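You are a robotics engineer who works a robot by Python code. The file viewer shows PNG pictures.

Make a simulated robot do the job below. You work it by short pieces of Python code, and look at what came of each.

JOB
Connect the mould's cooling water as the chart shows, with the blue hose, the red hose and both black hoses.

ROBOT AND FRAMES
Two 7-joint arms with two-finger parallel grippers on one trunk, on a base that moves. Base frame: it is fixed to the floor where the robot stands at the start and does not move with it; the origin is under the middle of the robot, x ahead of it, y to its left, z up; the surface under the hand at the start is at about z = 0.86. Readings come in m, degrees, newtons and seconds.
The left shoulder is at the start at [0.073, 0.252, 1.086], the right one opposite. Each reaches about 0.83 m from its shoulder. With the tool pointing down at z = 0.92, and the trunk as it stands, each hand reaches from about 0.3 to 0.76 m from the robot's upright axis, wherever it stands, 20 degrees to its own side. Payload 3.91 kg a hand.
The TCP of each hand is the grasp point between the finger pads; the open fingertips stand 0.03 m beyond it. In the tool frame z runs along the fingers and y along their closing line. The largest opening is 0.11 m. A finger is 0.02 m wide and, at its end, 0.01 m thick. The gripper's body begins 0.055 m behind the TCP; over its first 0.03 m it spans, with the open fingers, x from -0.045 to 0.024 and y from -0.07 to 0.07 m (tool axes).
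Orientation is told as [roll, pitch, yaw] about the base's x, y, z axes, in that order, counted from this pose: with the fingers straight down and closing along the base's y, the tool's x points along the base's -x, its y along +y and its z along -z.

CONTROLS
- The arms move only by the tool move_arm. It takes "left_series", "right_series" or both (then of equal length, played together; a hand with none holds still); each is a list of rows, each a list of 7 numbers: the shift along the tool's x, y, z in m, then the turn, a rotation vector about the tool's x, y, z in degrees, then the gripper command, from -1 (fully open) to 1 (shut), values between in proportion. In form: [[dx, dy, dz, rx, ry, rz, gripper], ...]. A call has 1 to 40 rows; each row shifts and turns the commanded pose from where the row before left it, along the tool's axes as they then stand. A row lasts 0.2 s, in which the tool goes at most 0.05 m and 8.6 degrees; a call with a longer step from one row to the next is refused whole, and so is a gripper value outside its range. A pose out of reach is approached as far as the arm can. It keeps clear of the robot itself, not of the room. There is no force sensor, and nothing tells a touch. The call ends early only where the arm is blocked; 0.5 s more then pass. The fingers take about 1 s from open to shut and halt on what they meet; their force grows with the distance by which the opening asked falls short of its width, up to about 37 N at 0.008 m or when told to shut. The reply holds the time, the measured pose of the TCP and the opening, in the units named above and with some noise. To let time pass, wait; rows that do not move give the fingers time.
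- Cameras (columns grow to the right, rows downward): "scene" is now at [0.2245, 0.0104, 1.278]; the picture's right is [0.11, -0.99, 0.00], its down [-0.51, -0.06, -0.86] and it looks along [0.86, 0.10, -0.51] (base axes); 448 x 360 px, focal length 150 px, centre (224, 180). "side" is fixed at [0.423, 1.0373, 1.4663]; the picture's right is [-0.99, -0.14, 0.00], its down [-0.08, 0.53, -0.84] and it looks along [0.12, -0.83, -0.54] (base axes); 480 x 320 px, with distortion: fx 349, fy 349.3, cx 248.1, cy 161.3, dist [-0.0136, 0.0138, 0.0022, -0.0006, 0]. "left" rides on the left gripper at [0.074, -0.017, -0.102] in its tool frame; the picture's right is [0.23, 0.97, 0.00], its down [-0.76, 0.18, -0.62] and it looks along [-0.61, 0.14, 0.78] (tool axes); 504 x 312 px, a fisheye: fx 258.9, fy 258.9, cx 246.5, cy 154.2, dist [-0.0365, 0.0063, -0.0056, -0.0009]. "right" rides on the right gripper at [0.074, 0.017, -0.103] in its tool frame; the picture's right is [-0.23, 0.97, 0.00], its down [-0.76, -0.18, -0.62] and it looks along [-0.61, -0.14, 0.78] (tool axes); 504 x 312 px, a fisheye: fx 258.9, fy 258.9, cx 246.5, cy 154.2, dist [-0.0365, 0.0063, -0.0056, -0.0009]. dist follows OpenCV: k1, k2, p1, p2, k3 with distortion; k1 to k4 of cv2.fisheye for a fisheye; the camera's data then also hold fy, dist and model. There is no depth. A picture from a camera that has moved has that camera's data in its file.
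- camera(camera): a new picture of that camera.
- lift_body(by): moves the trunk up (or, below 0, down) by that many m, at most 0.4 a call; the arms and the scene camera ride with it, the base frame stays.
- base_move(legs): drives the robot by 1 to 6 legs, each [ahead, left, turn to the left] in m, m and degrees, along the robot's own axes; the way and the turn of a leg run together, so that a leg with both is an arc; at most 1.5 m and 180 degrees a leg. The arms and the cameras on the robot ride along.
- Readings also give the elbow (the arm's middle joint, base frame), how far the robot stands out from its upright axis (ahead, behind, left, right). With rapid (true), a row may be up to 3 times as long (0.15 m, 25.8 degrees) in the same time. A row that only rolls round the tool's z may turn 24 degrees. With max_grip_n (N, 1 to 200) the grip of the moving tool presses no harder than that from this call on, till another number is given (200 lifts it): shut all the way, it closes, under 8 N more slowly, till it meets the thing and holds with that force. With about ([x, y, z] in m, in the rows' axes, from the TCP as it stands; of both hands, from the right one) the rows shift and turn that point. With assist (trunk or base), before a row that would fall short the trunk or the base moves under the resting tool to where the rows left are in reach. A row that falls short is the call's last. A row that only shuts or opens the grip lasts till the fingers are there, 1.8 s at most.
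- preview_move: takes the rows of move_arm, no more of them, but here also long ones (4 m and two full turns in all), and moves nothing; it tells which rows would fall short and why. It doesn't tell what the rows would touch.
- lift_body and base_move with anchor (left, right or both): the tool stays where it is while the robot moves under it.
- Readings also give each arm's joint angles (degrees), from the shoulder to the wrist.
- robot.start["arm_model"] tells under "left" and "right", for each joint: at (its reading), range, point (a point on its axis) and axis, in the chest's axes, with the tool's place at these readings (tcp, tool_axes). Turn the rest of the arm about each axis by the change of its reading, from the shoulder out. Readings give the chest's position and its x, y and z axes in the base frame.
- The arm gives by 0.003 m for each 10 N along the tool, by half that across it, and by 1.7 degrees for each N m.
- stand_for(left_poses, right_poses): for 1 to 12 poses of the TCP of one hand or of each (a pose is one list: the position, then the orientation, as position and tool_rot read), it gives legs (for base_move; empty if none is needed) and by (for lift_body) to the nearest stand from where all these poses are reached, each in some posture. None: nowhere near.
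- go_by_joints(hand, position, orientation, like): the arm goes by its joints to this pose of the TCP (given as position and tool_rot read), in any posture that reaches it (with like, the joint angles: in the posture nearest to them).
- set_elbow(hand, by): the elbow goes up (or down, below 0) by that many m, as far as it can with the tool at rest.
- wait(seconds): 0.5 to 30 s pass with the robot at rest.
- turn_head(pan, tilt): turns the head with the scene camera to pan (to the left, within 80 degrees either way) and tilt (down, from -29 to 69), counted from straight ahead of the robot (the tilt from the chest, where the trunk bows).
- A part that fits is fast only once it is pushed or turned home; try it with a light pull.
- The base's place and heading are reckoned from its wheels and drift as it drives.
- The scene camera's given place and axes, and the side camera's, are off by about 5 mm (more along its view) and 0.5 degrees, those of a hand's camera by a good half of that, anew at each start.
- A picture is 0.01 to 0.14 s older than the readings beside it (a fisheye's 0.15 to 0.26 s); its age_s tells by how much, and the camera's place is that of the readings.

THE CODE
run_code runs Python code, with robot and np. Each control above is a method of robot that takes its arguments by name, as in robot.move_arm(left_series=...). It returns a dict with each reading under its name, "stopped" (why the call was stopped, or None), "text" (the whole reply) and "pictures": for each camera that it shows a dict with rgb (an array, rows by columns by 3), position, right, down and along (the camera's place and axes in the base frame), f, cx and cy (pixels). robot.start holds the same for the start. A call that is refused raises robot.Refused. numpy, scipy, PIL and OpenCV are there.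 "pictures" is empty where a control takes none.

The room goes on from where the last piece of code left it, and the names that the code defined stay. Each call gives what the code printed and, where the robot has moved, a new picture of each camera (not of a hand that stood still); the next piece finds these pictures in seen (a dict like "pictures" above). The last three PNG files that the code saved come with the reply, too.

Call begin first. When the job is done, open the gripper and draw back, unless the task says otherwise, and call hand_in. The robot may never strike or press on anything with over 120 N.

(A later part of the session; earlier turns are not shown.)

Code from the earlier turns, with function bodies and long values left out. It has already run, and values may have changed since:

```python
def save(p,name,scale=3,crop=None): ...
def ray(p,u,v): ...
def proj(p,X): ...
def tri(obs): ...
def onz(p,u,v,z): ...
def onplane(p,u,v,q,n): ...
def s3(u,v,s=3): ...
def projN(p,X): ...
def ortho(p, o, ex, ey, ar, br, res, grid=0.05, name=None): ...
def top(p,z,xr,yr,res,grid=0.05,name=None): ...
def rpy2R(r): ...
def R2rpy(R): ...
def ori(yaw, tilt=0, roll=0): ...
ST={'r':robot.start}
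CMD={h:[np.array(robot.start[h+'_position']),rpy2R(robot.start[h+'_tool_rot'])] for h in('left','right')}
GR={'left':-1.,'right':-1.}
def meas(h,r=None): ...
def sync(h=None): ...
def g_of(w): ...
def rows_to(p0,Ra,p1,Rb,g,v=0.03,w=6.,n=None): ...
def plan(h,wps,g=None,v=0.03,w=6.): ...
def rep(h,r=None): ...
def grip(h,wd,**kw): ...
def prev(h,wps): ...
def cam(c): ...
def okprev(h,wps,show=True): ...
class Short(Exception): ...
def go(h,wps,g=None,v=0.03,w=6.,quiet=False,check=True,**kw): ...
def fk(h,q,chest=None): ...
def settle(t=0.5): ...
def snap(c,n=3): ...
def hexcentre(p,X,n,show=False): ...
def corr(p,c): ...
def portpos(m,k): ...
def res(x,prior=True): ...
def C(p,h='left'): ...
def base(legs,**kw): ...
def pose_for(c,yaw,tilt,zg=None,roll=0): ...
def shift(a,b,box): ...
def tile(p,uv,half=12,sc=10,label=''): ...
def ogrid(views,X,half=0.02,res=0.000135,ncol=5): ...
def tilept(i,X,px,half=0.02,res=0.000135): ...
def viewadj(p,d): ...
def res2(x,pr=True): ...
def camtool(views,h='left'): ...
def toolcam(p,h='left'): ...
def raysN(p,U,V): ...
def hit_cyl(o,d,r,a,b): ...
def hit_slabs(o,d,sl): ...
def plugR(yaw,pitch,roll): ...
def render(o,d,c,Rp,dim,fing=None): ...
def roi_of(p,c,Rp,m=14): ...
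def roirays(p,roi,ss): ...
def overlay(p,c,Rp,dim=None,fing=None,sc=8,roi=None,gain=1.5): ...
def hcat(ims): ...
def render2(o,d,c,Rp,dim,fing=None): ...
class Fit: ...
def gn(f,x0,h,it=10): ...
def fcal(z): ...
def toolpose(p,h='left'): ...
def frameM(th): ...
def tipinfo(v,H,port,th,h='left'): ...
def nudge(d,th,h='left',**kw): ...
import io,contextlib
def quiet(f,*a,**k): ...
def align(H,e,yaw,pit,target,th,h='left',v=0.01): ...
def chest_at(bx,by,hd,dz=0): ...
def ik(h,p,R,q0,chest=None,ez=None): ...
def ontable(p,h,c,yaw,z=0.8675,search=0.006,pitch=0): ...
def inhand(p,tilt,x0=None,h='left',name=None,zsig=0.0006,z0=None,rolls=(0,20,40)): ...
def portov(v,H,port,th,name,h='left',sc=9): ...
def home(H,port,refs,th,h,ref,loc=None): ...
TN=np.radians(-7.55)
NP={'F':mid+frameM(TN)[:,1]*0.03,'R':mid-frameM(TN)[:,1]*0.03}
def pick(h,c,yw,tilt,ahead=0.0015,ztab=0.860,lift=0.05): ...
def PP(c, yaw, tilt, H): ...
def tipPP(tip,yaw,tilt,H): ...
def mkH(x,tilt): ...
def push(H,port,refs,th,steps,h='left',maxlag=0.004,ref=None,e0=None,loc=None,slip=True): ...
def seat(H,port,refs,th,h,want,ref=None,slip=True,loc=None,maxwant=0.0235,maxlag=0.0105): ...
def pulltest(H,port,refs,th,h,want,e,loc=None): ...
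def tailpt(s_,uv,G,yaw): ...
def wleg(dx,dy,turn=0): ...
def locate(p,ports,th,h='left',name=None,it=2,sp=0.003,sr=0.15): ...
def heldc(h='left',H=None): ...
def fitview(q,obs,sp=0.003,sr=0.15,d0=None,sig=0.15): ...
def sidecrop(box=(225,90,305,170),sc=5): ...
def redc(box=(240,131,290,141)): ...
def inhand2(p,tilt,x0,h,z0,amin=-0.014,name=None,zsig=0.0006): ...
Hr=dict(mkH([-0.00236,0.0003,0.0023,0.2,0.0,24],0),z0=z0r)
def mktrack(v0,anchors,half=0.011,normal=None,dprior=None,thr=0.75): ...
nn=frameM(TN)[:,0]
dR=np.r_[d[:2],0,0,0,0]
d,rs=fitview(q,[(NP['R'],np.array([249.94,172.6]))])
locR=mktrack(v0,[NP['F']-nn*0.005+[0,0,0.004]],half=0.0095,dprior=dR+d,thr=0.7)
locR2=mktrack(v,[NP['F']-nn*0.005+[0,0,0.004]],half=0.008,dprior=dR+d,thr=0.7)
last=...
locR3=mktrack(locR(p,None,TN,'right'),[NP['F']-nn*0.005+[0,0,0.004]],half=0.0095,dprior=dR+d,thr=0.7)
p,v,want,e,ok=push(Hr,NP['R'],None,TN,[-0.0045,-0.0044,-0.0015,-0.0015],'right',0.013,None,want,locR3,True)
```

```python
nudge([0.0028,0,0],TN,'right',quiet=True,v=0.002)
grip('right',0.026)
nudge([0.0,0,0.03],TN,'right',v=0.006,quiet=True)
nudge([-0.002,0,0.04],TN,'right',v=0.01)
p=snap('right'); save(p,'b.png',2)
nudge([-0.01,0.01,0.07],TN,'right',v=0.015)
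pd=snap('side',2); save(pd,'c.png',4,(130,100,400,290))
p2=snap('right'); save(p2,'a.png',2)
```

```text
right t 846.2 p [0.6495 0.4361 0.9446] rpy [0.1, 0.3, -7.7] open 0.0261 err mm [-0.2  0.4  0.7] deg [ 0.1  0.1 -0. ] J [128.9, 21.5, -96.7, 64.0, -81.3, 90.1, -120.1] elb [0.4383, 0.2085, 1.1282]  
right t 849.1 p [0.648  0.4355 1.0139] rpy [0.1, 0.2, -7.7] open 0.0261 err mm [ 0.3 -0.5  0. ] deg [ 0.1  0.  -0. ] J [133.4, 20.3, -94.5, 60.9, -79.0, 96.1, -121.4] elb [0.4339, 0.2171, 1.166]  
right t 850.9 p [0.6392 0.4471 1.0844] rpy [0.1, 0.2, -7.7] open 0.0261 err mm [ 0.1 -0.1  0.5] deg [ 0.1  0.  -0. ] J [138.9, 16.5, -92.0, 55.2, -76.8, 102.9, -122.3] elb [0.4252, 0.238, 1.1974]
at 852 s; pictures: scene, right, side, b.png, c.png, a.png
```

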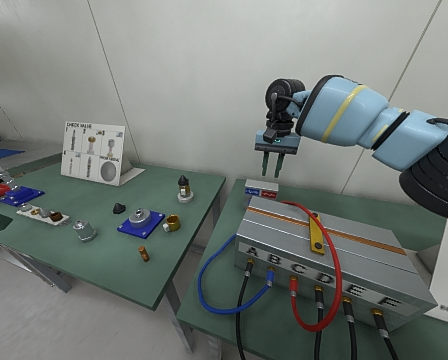

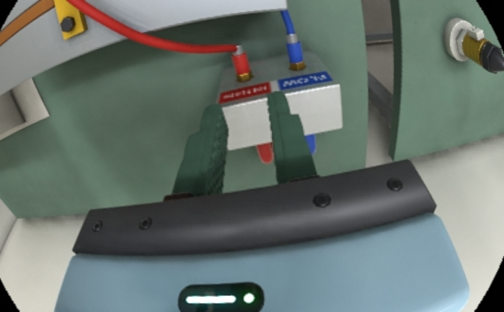

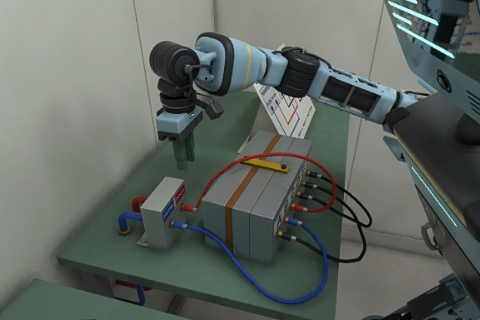

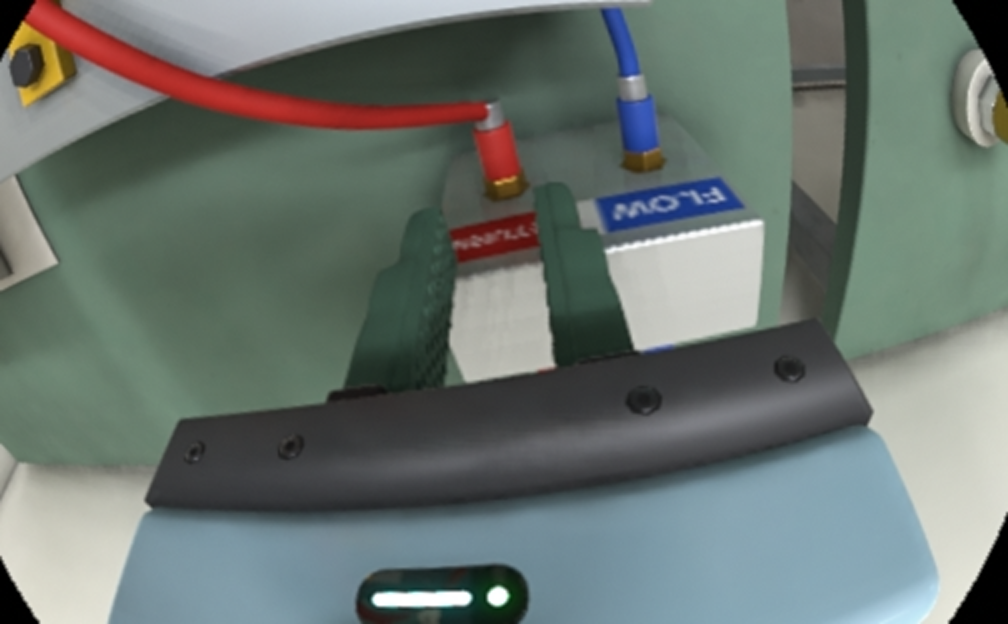

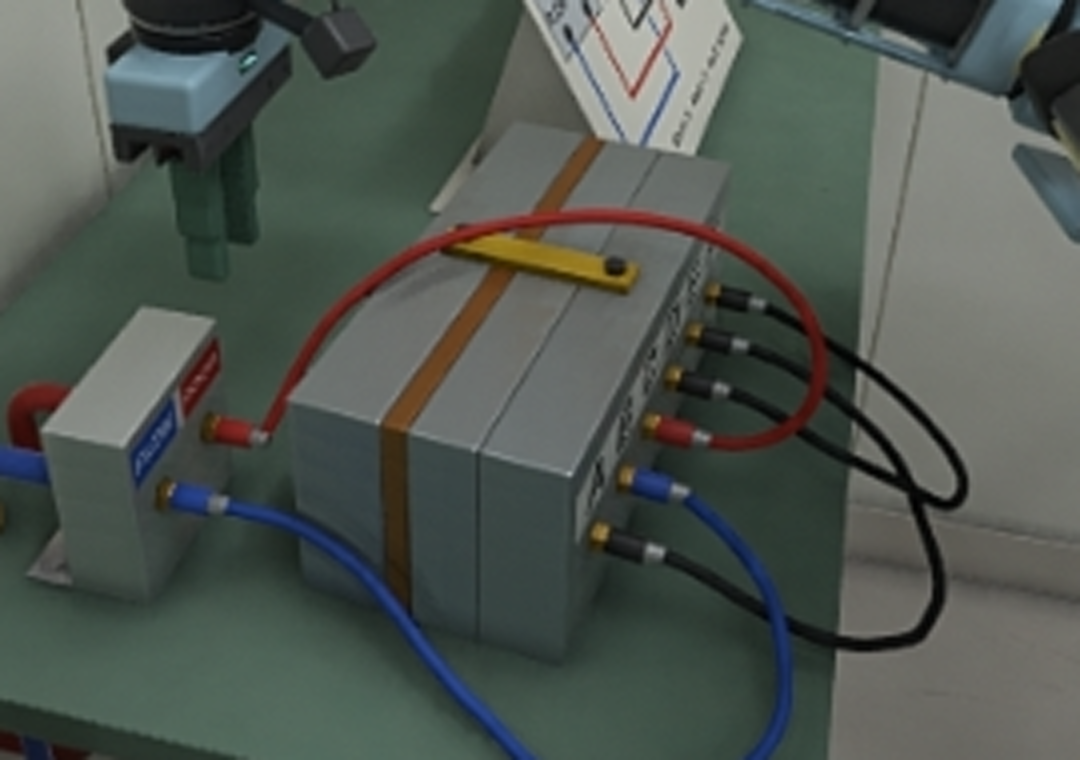

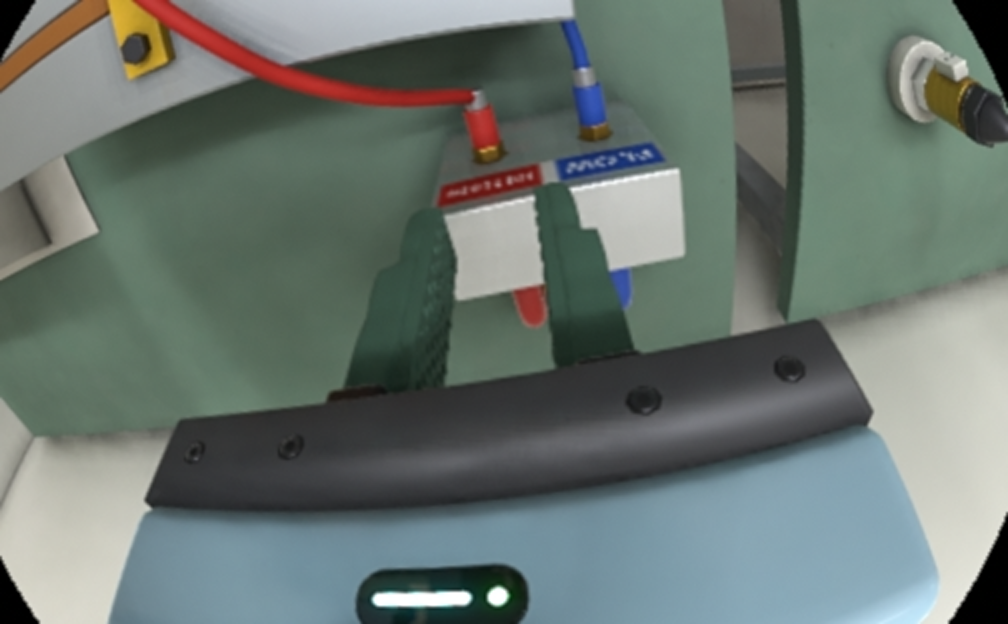

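```python
go('right',[([0.60,0.42,1.15],ori(-5,12))],v=0.015)
base([[-0.18,0,0]])
go('right',[(CMD['right'][0]+[-0.13,-0.12,0.0],ori(5,20))],g=-1.,v=0.02)
r=robot.move_arm(left_series=[[0,0,0,0,0,0,-1]]*2); ST['r']=r; GR['left']=-1.
r=robot.turn_head(pan=-15,tilt=34)
settle(3)
ps=snap('scene',4); pd=snap('side',4); pr=snap('right',3)
save(ps,'a.png',4,(150,110,440,330)); save(pd,'b.png',4,(110,30,400,315)); save(pr,'c.png',2)
print(ST['r']['text'])
```

```text
right t 853.4 p [0.5989 0.4202 1.1499] rpy [0.4, -12.0, -5.1] open 0.0261 err mm [-1.1  0.2 -0.1] deg [ 0.4 -0.  -0. ] J [146.9, 26.7, -89.7, 76.4, -80.3, 102.1, -114.5] elb [0.4026, 0.1755, 1.2348]  
base [-0.1833, 0.452, 10.3] chest [-0.126, 0.4604, 1.1046] L [0.1324, 0.9005, 1.1204] R [0.4261, 0.3886, 1.1483] [0.2273, 0.1417, 1.2337]
right t 858.3 p [0.296  0.269  1.1505] rpy [0.0, -20.2, 5.1] open 0.1102 err mm [-0.1  0.4  2.2] deg [ 0.  -0.2  0.1] J [150.9, 56.6, -81.4, 118.6, -77.0, 104.0, -111.3] elb [0.1548, -0.0117, 1.2069]  
time: 865.1
left_position: [0.1324, 0.9005, 1.1204]
left_tool_rot: [0.4, -19.8, 10.1]
left_opening: 0.11
left_joint angles: [29.3, 104.8, 33.9, 124.8, 108.3, -92.3, 41.7]
left_elbow: [-0.1852, 1.0271, 1.1945]
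right_position: [0.296, 0.2688, 1.1504]
right_tool_rot: [0.0, -20.1, 5.0]
right_opening: 0.1102
right_joint angles: [150.9, 56.5, -81.4, 118.5, -76.9, 104.1, -111.3]
right_elbow: [0.1562, -0.0114, 1.2086]
trunk travel left (down, up): [-0.359, 0.156]
robot x, y, heading: [-0.1833, 0.452, 10.3]
stands out: [0.461, 0.304, 0.645, 0.582]
chest position: [-0.126, 0.4604, 1.1046]
chest axes: [[0.8508, 0.1542, -0.5023], [-0.1783, 0.984, 0.0], [0.4942, 0.0896, 0.8647]]
head pan, tilt: [-15.0, 34.1]
at 865 s; pictures: scene, right, left, side, a.png, b.png, c.png
```

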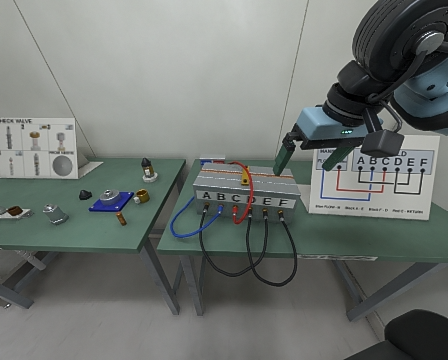

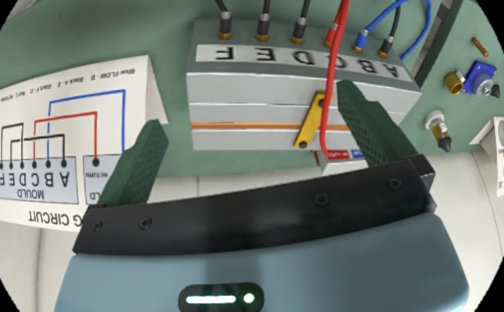

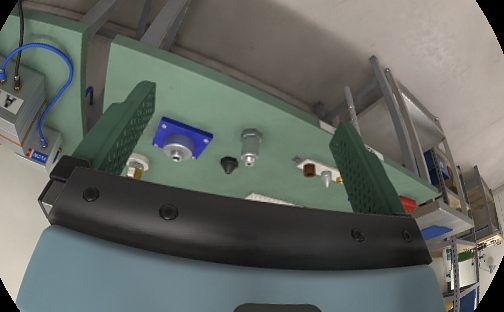

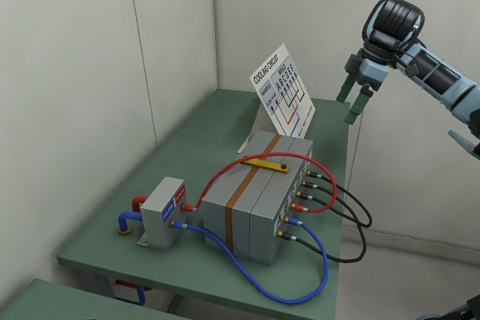

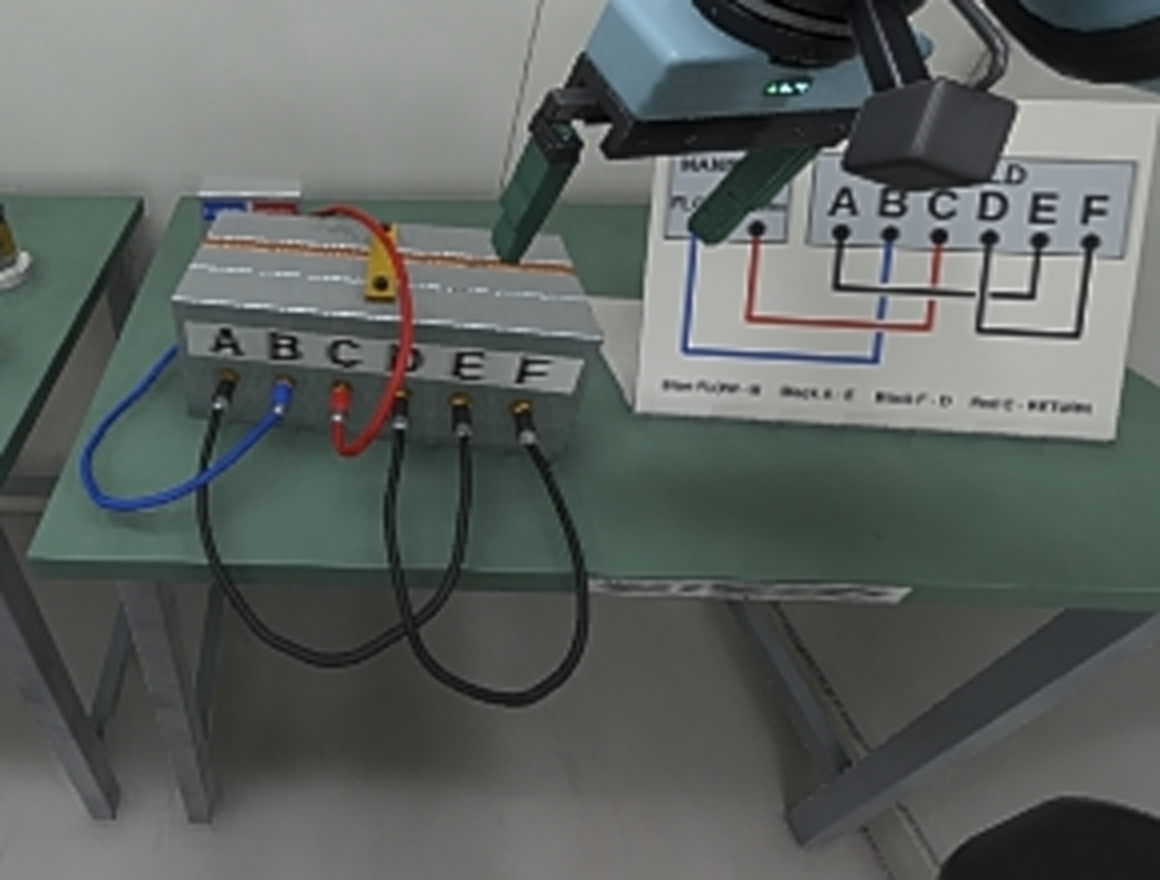

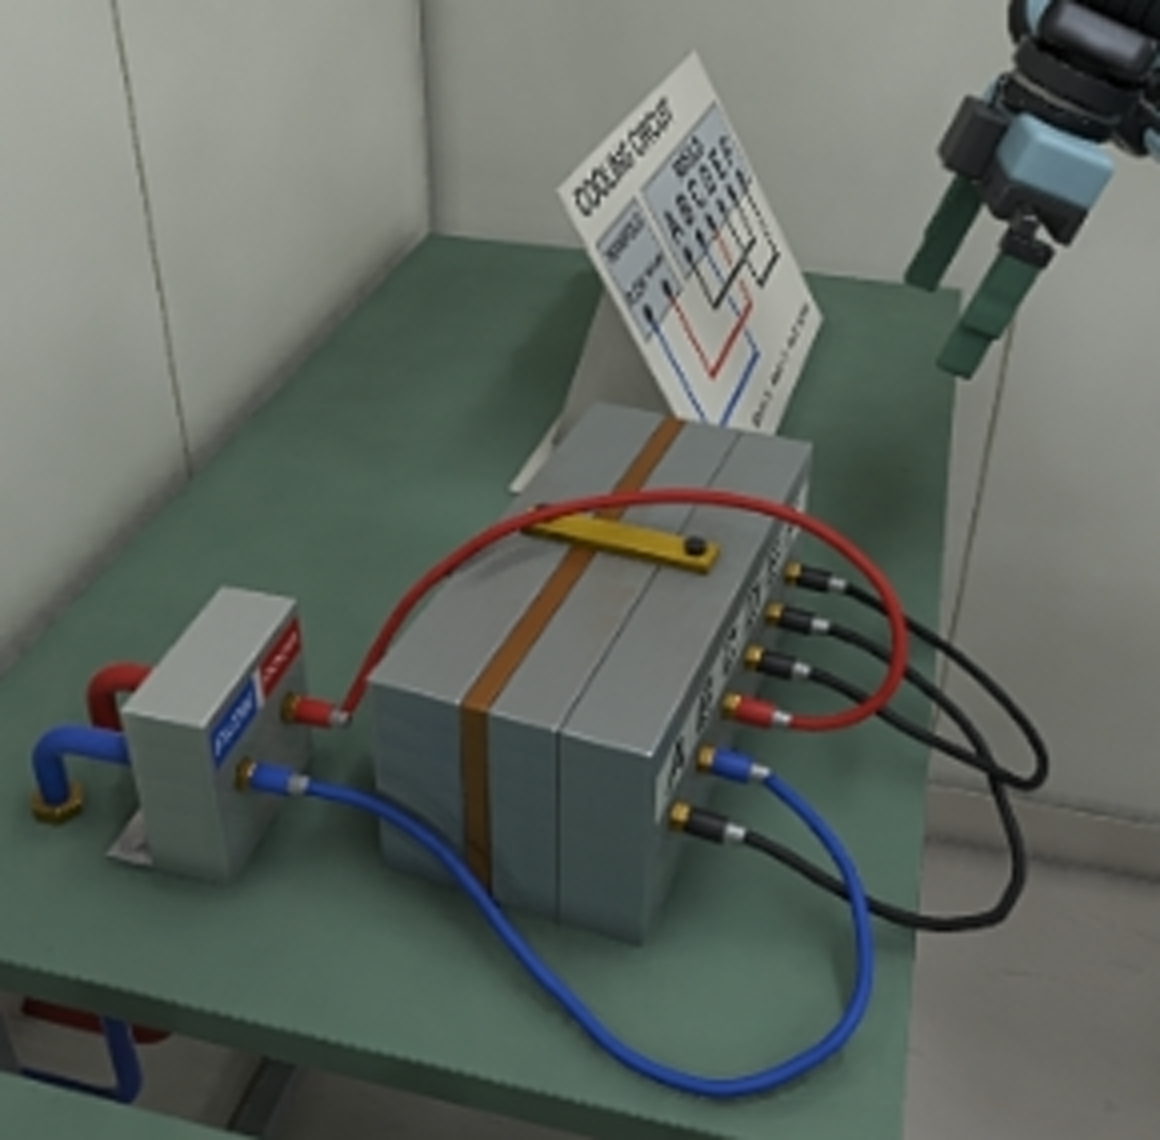

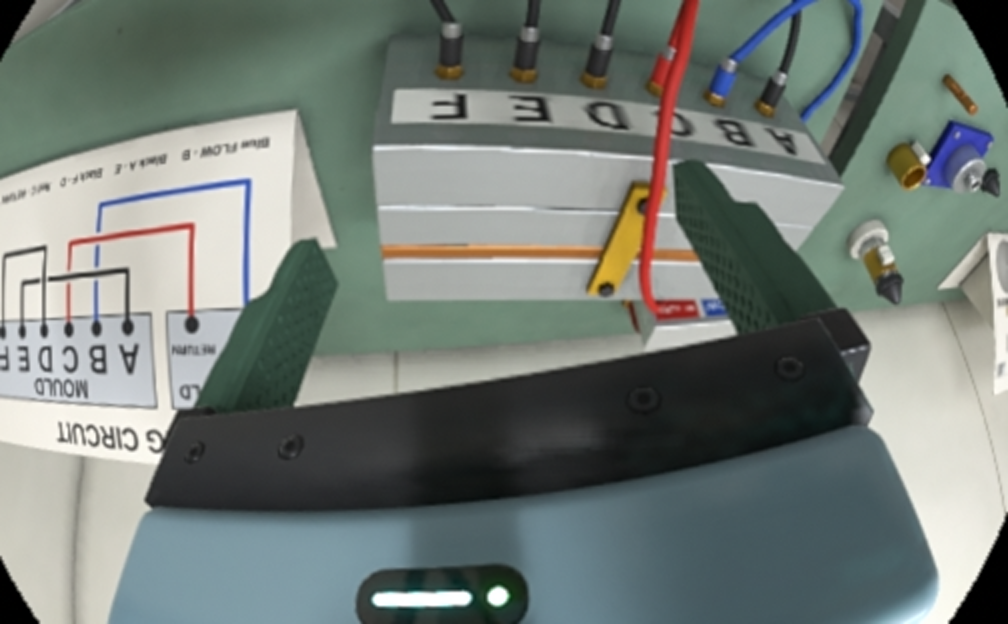

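```python
base([[-0.12,0,0]])
settle(3)
pd=snap('side',4); save(pd,'b.png',4,(110,30,400,315))
```

```text
base [-0.2961, 0.4281, 10.3] chest [-0.2426, 0.4406, 1.1045] L [0.0162, 0.8792, 1.1207] R [0.1798, 0.2486, 1.149] [0.0402, -0.0309, 1.2056]
at 871 s; pictures: scene, right, left, side, b.png
```

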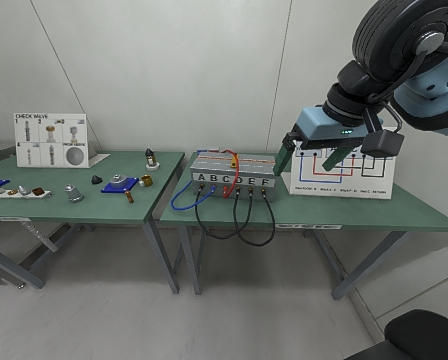

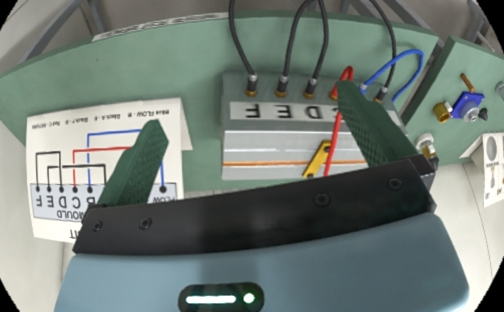

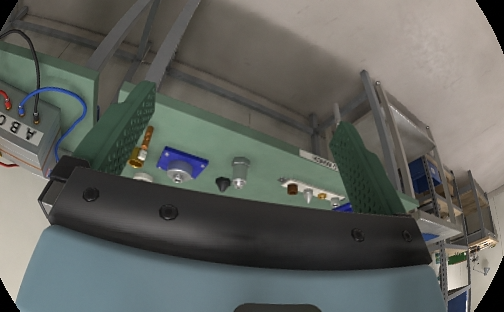

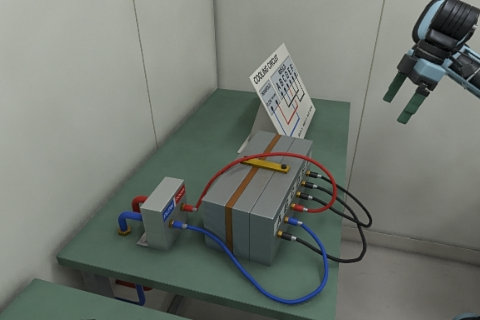

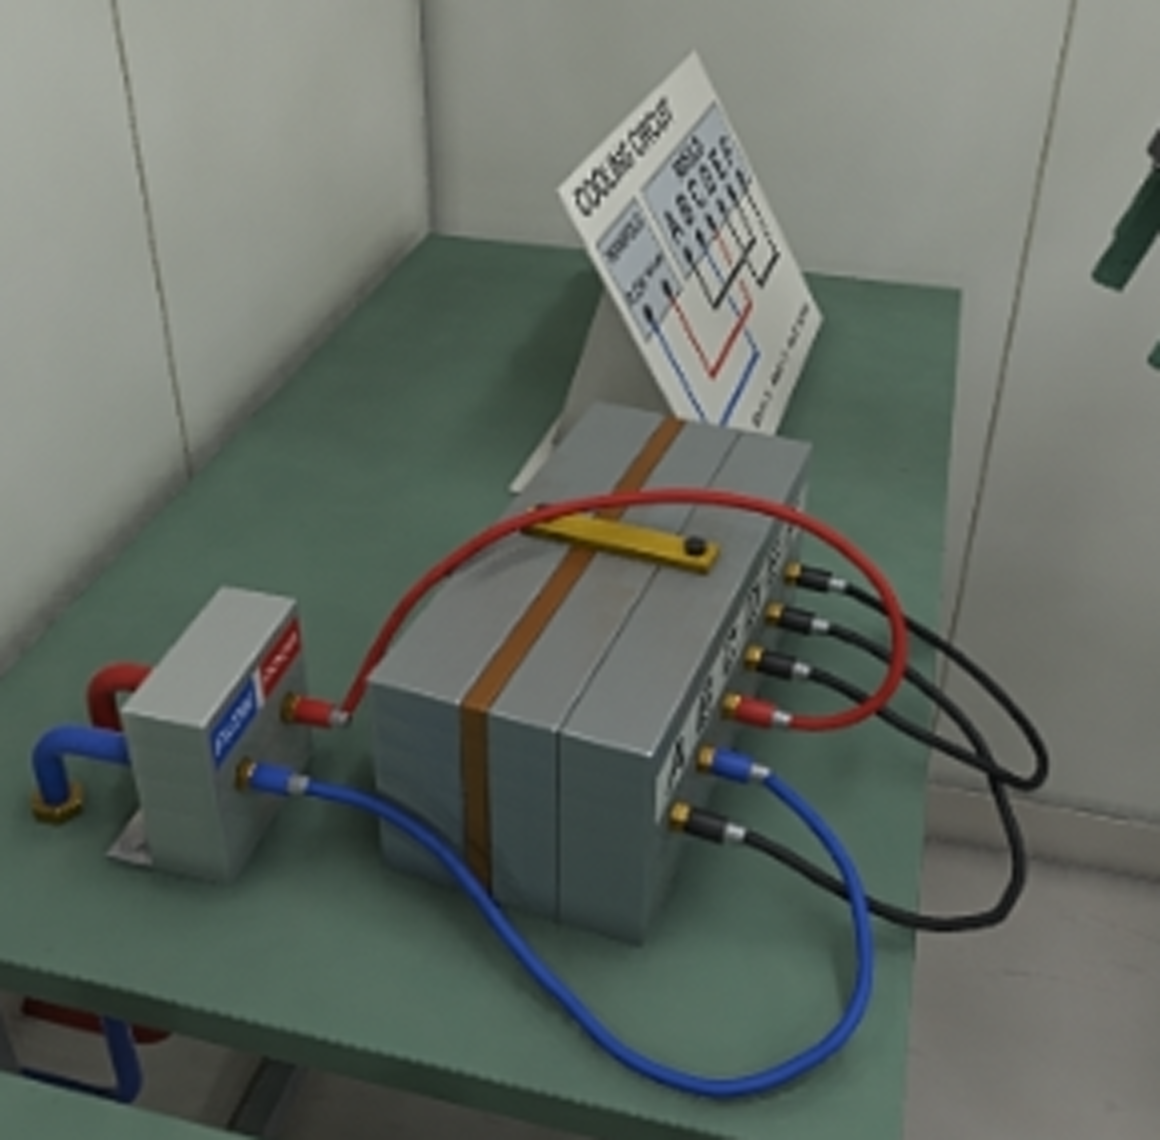

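Request:
hand_in()

```text
Handed in.
```

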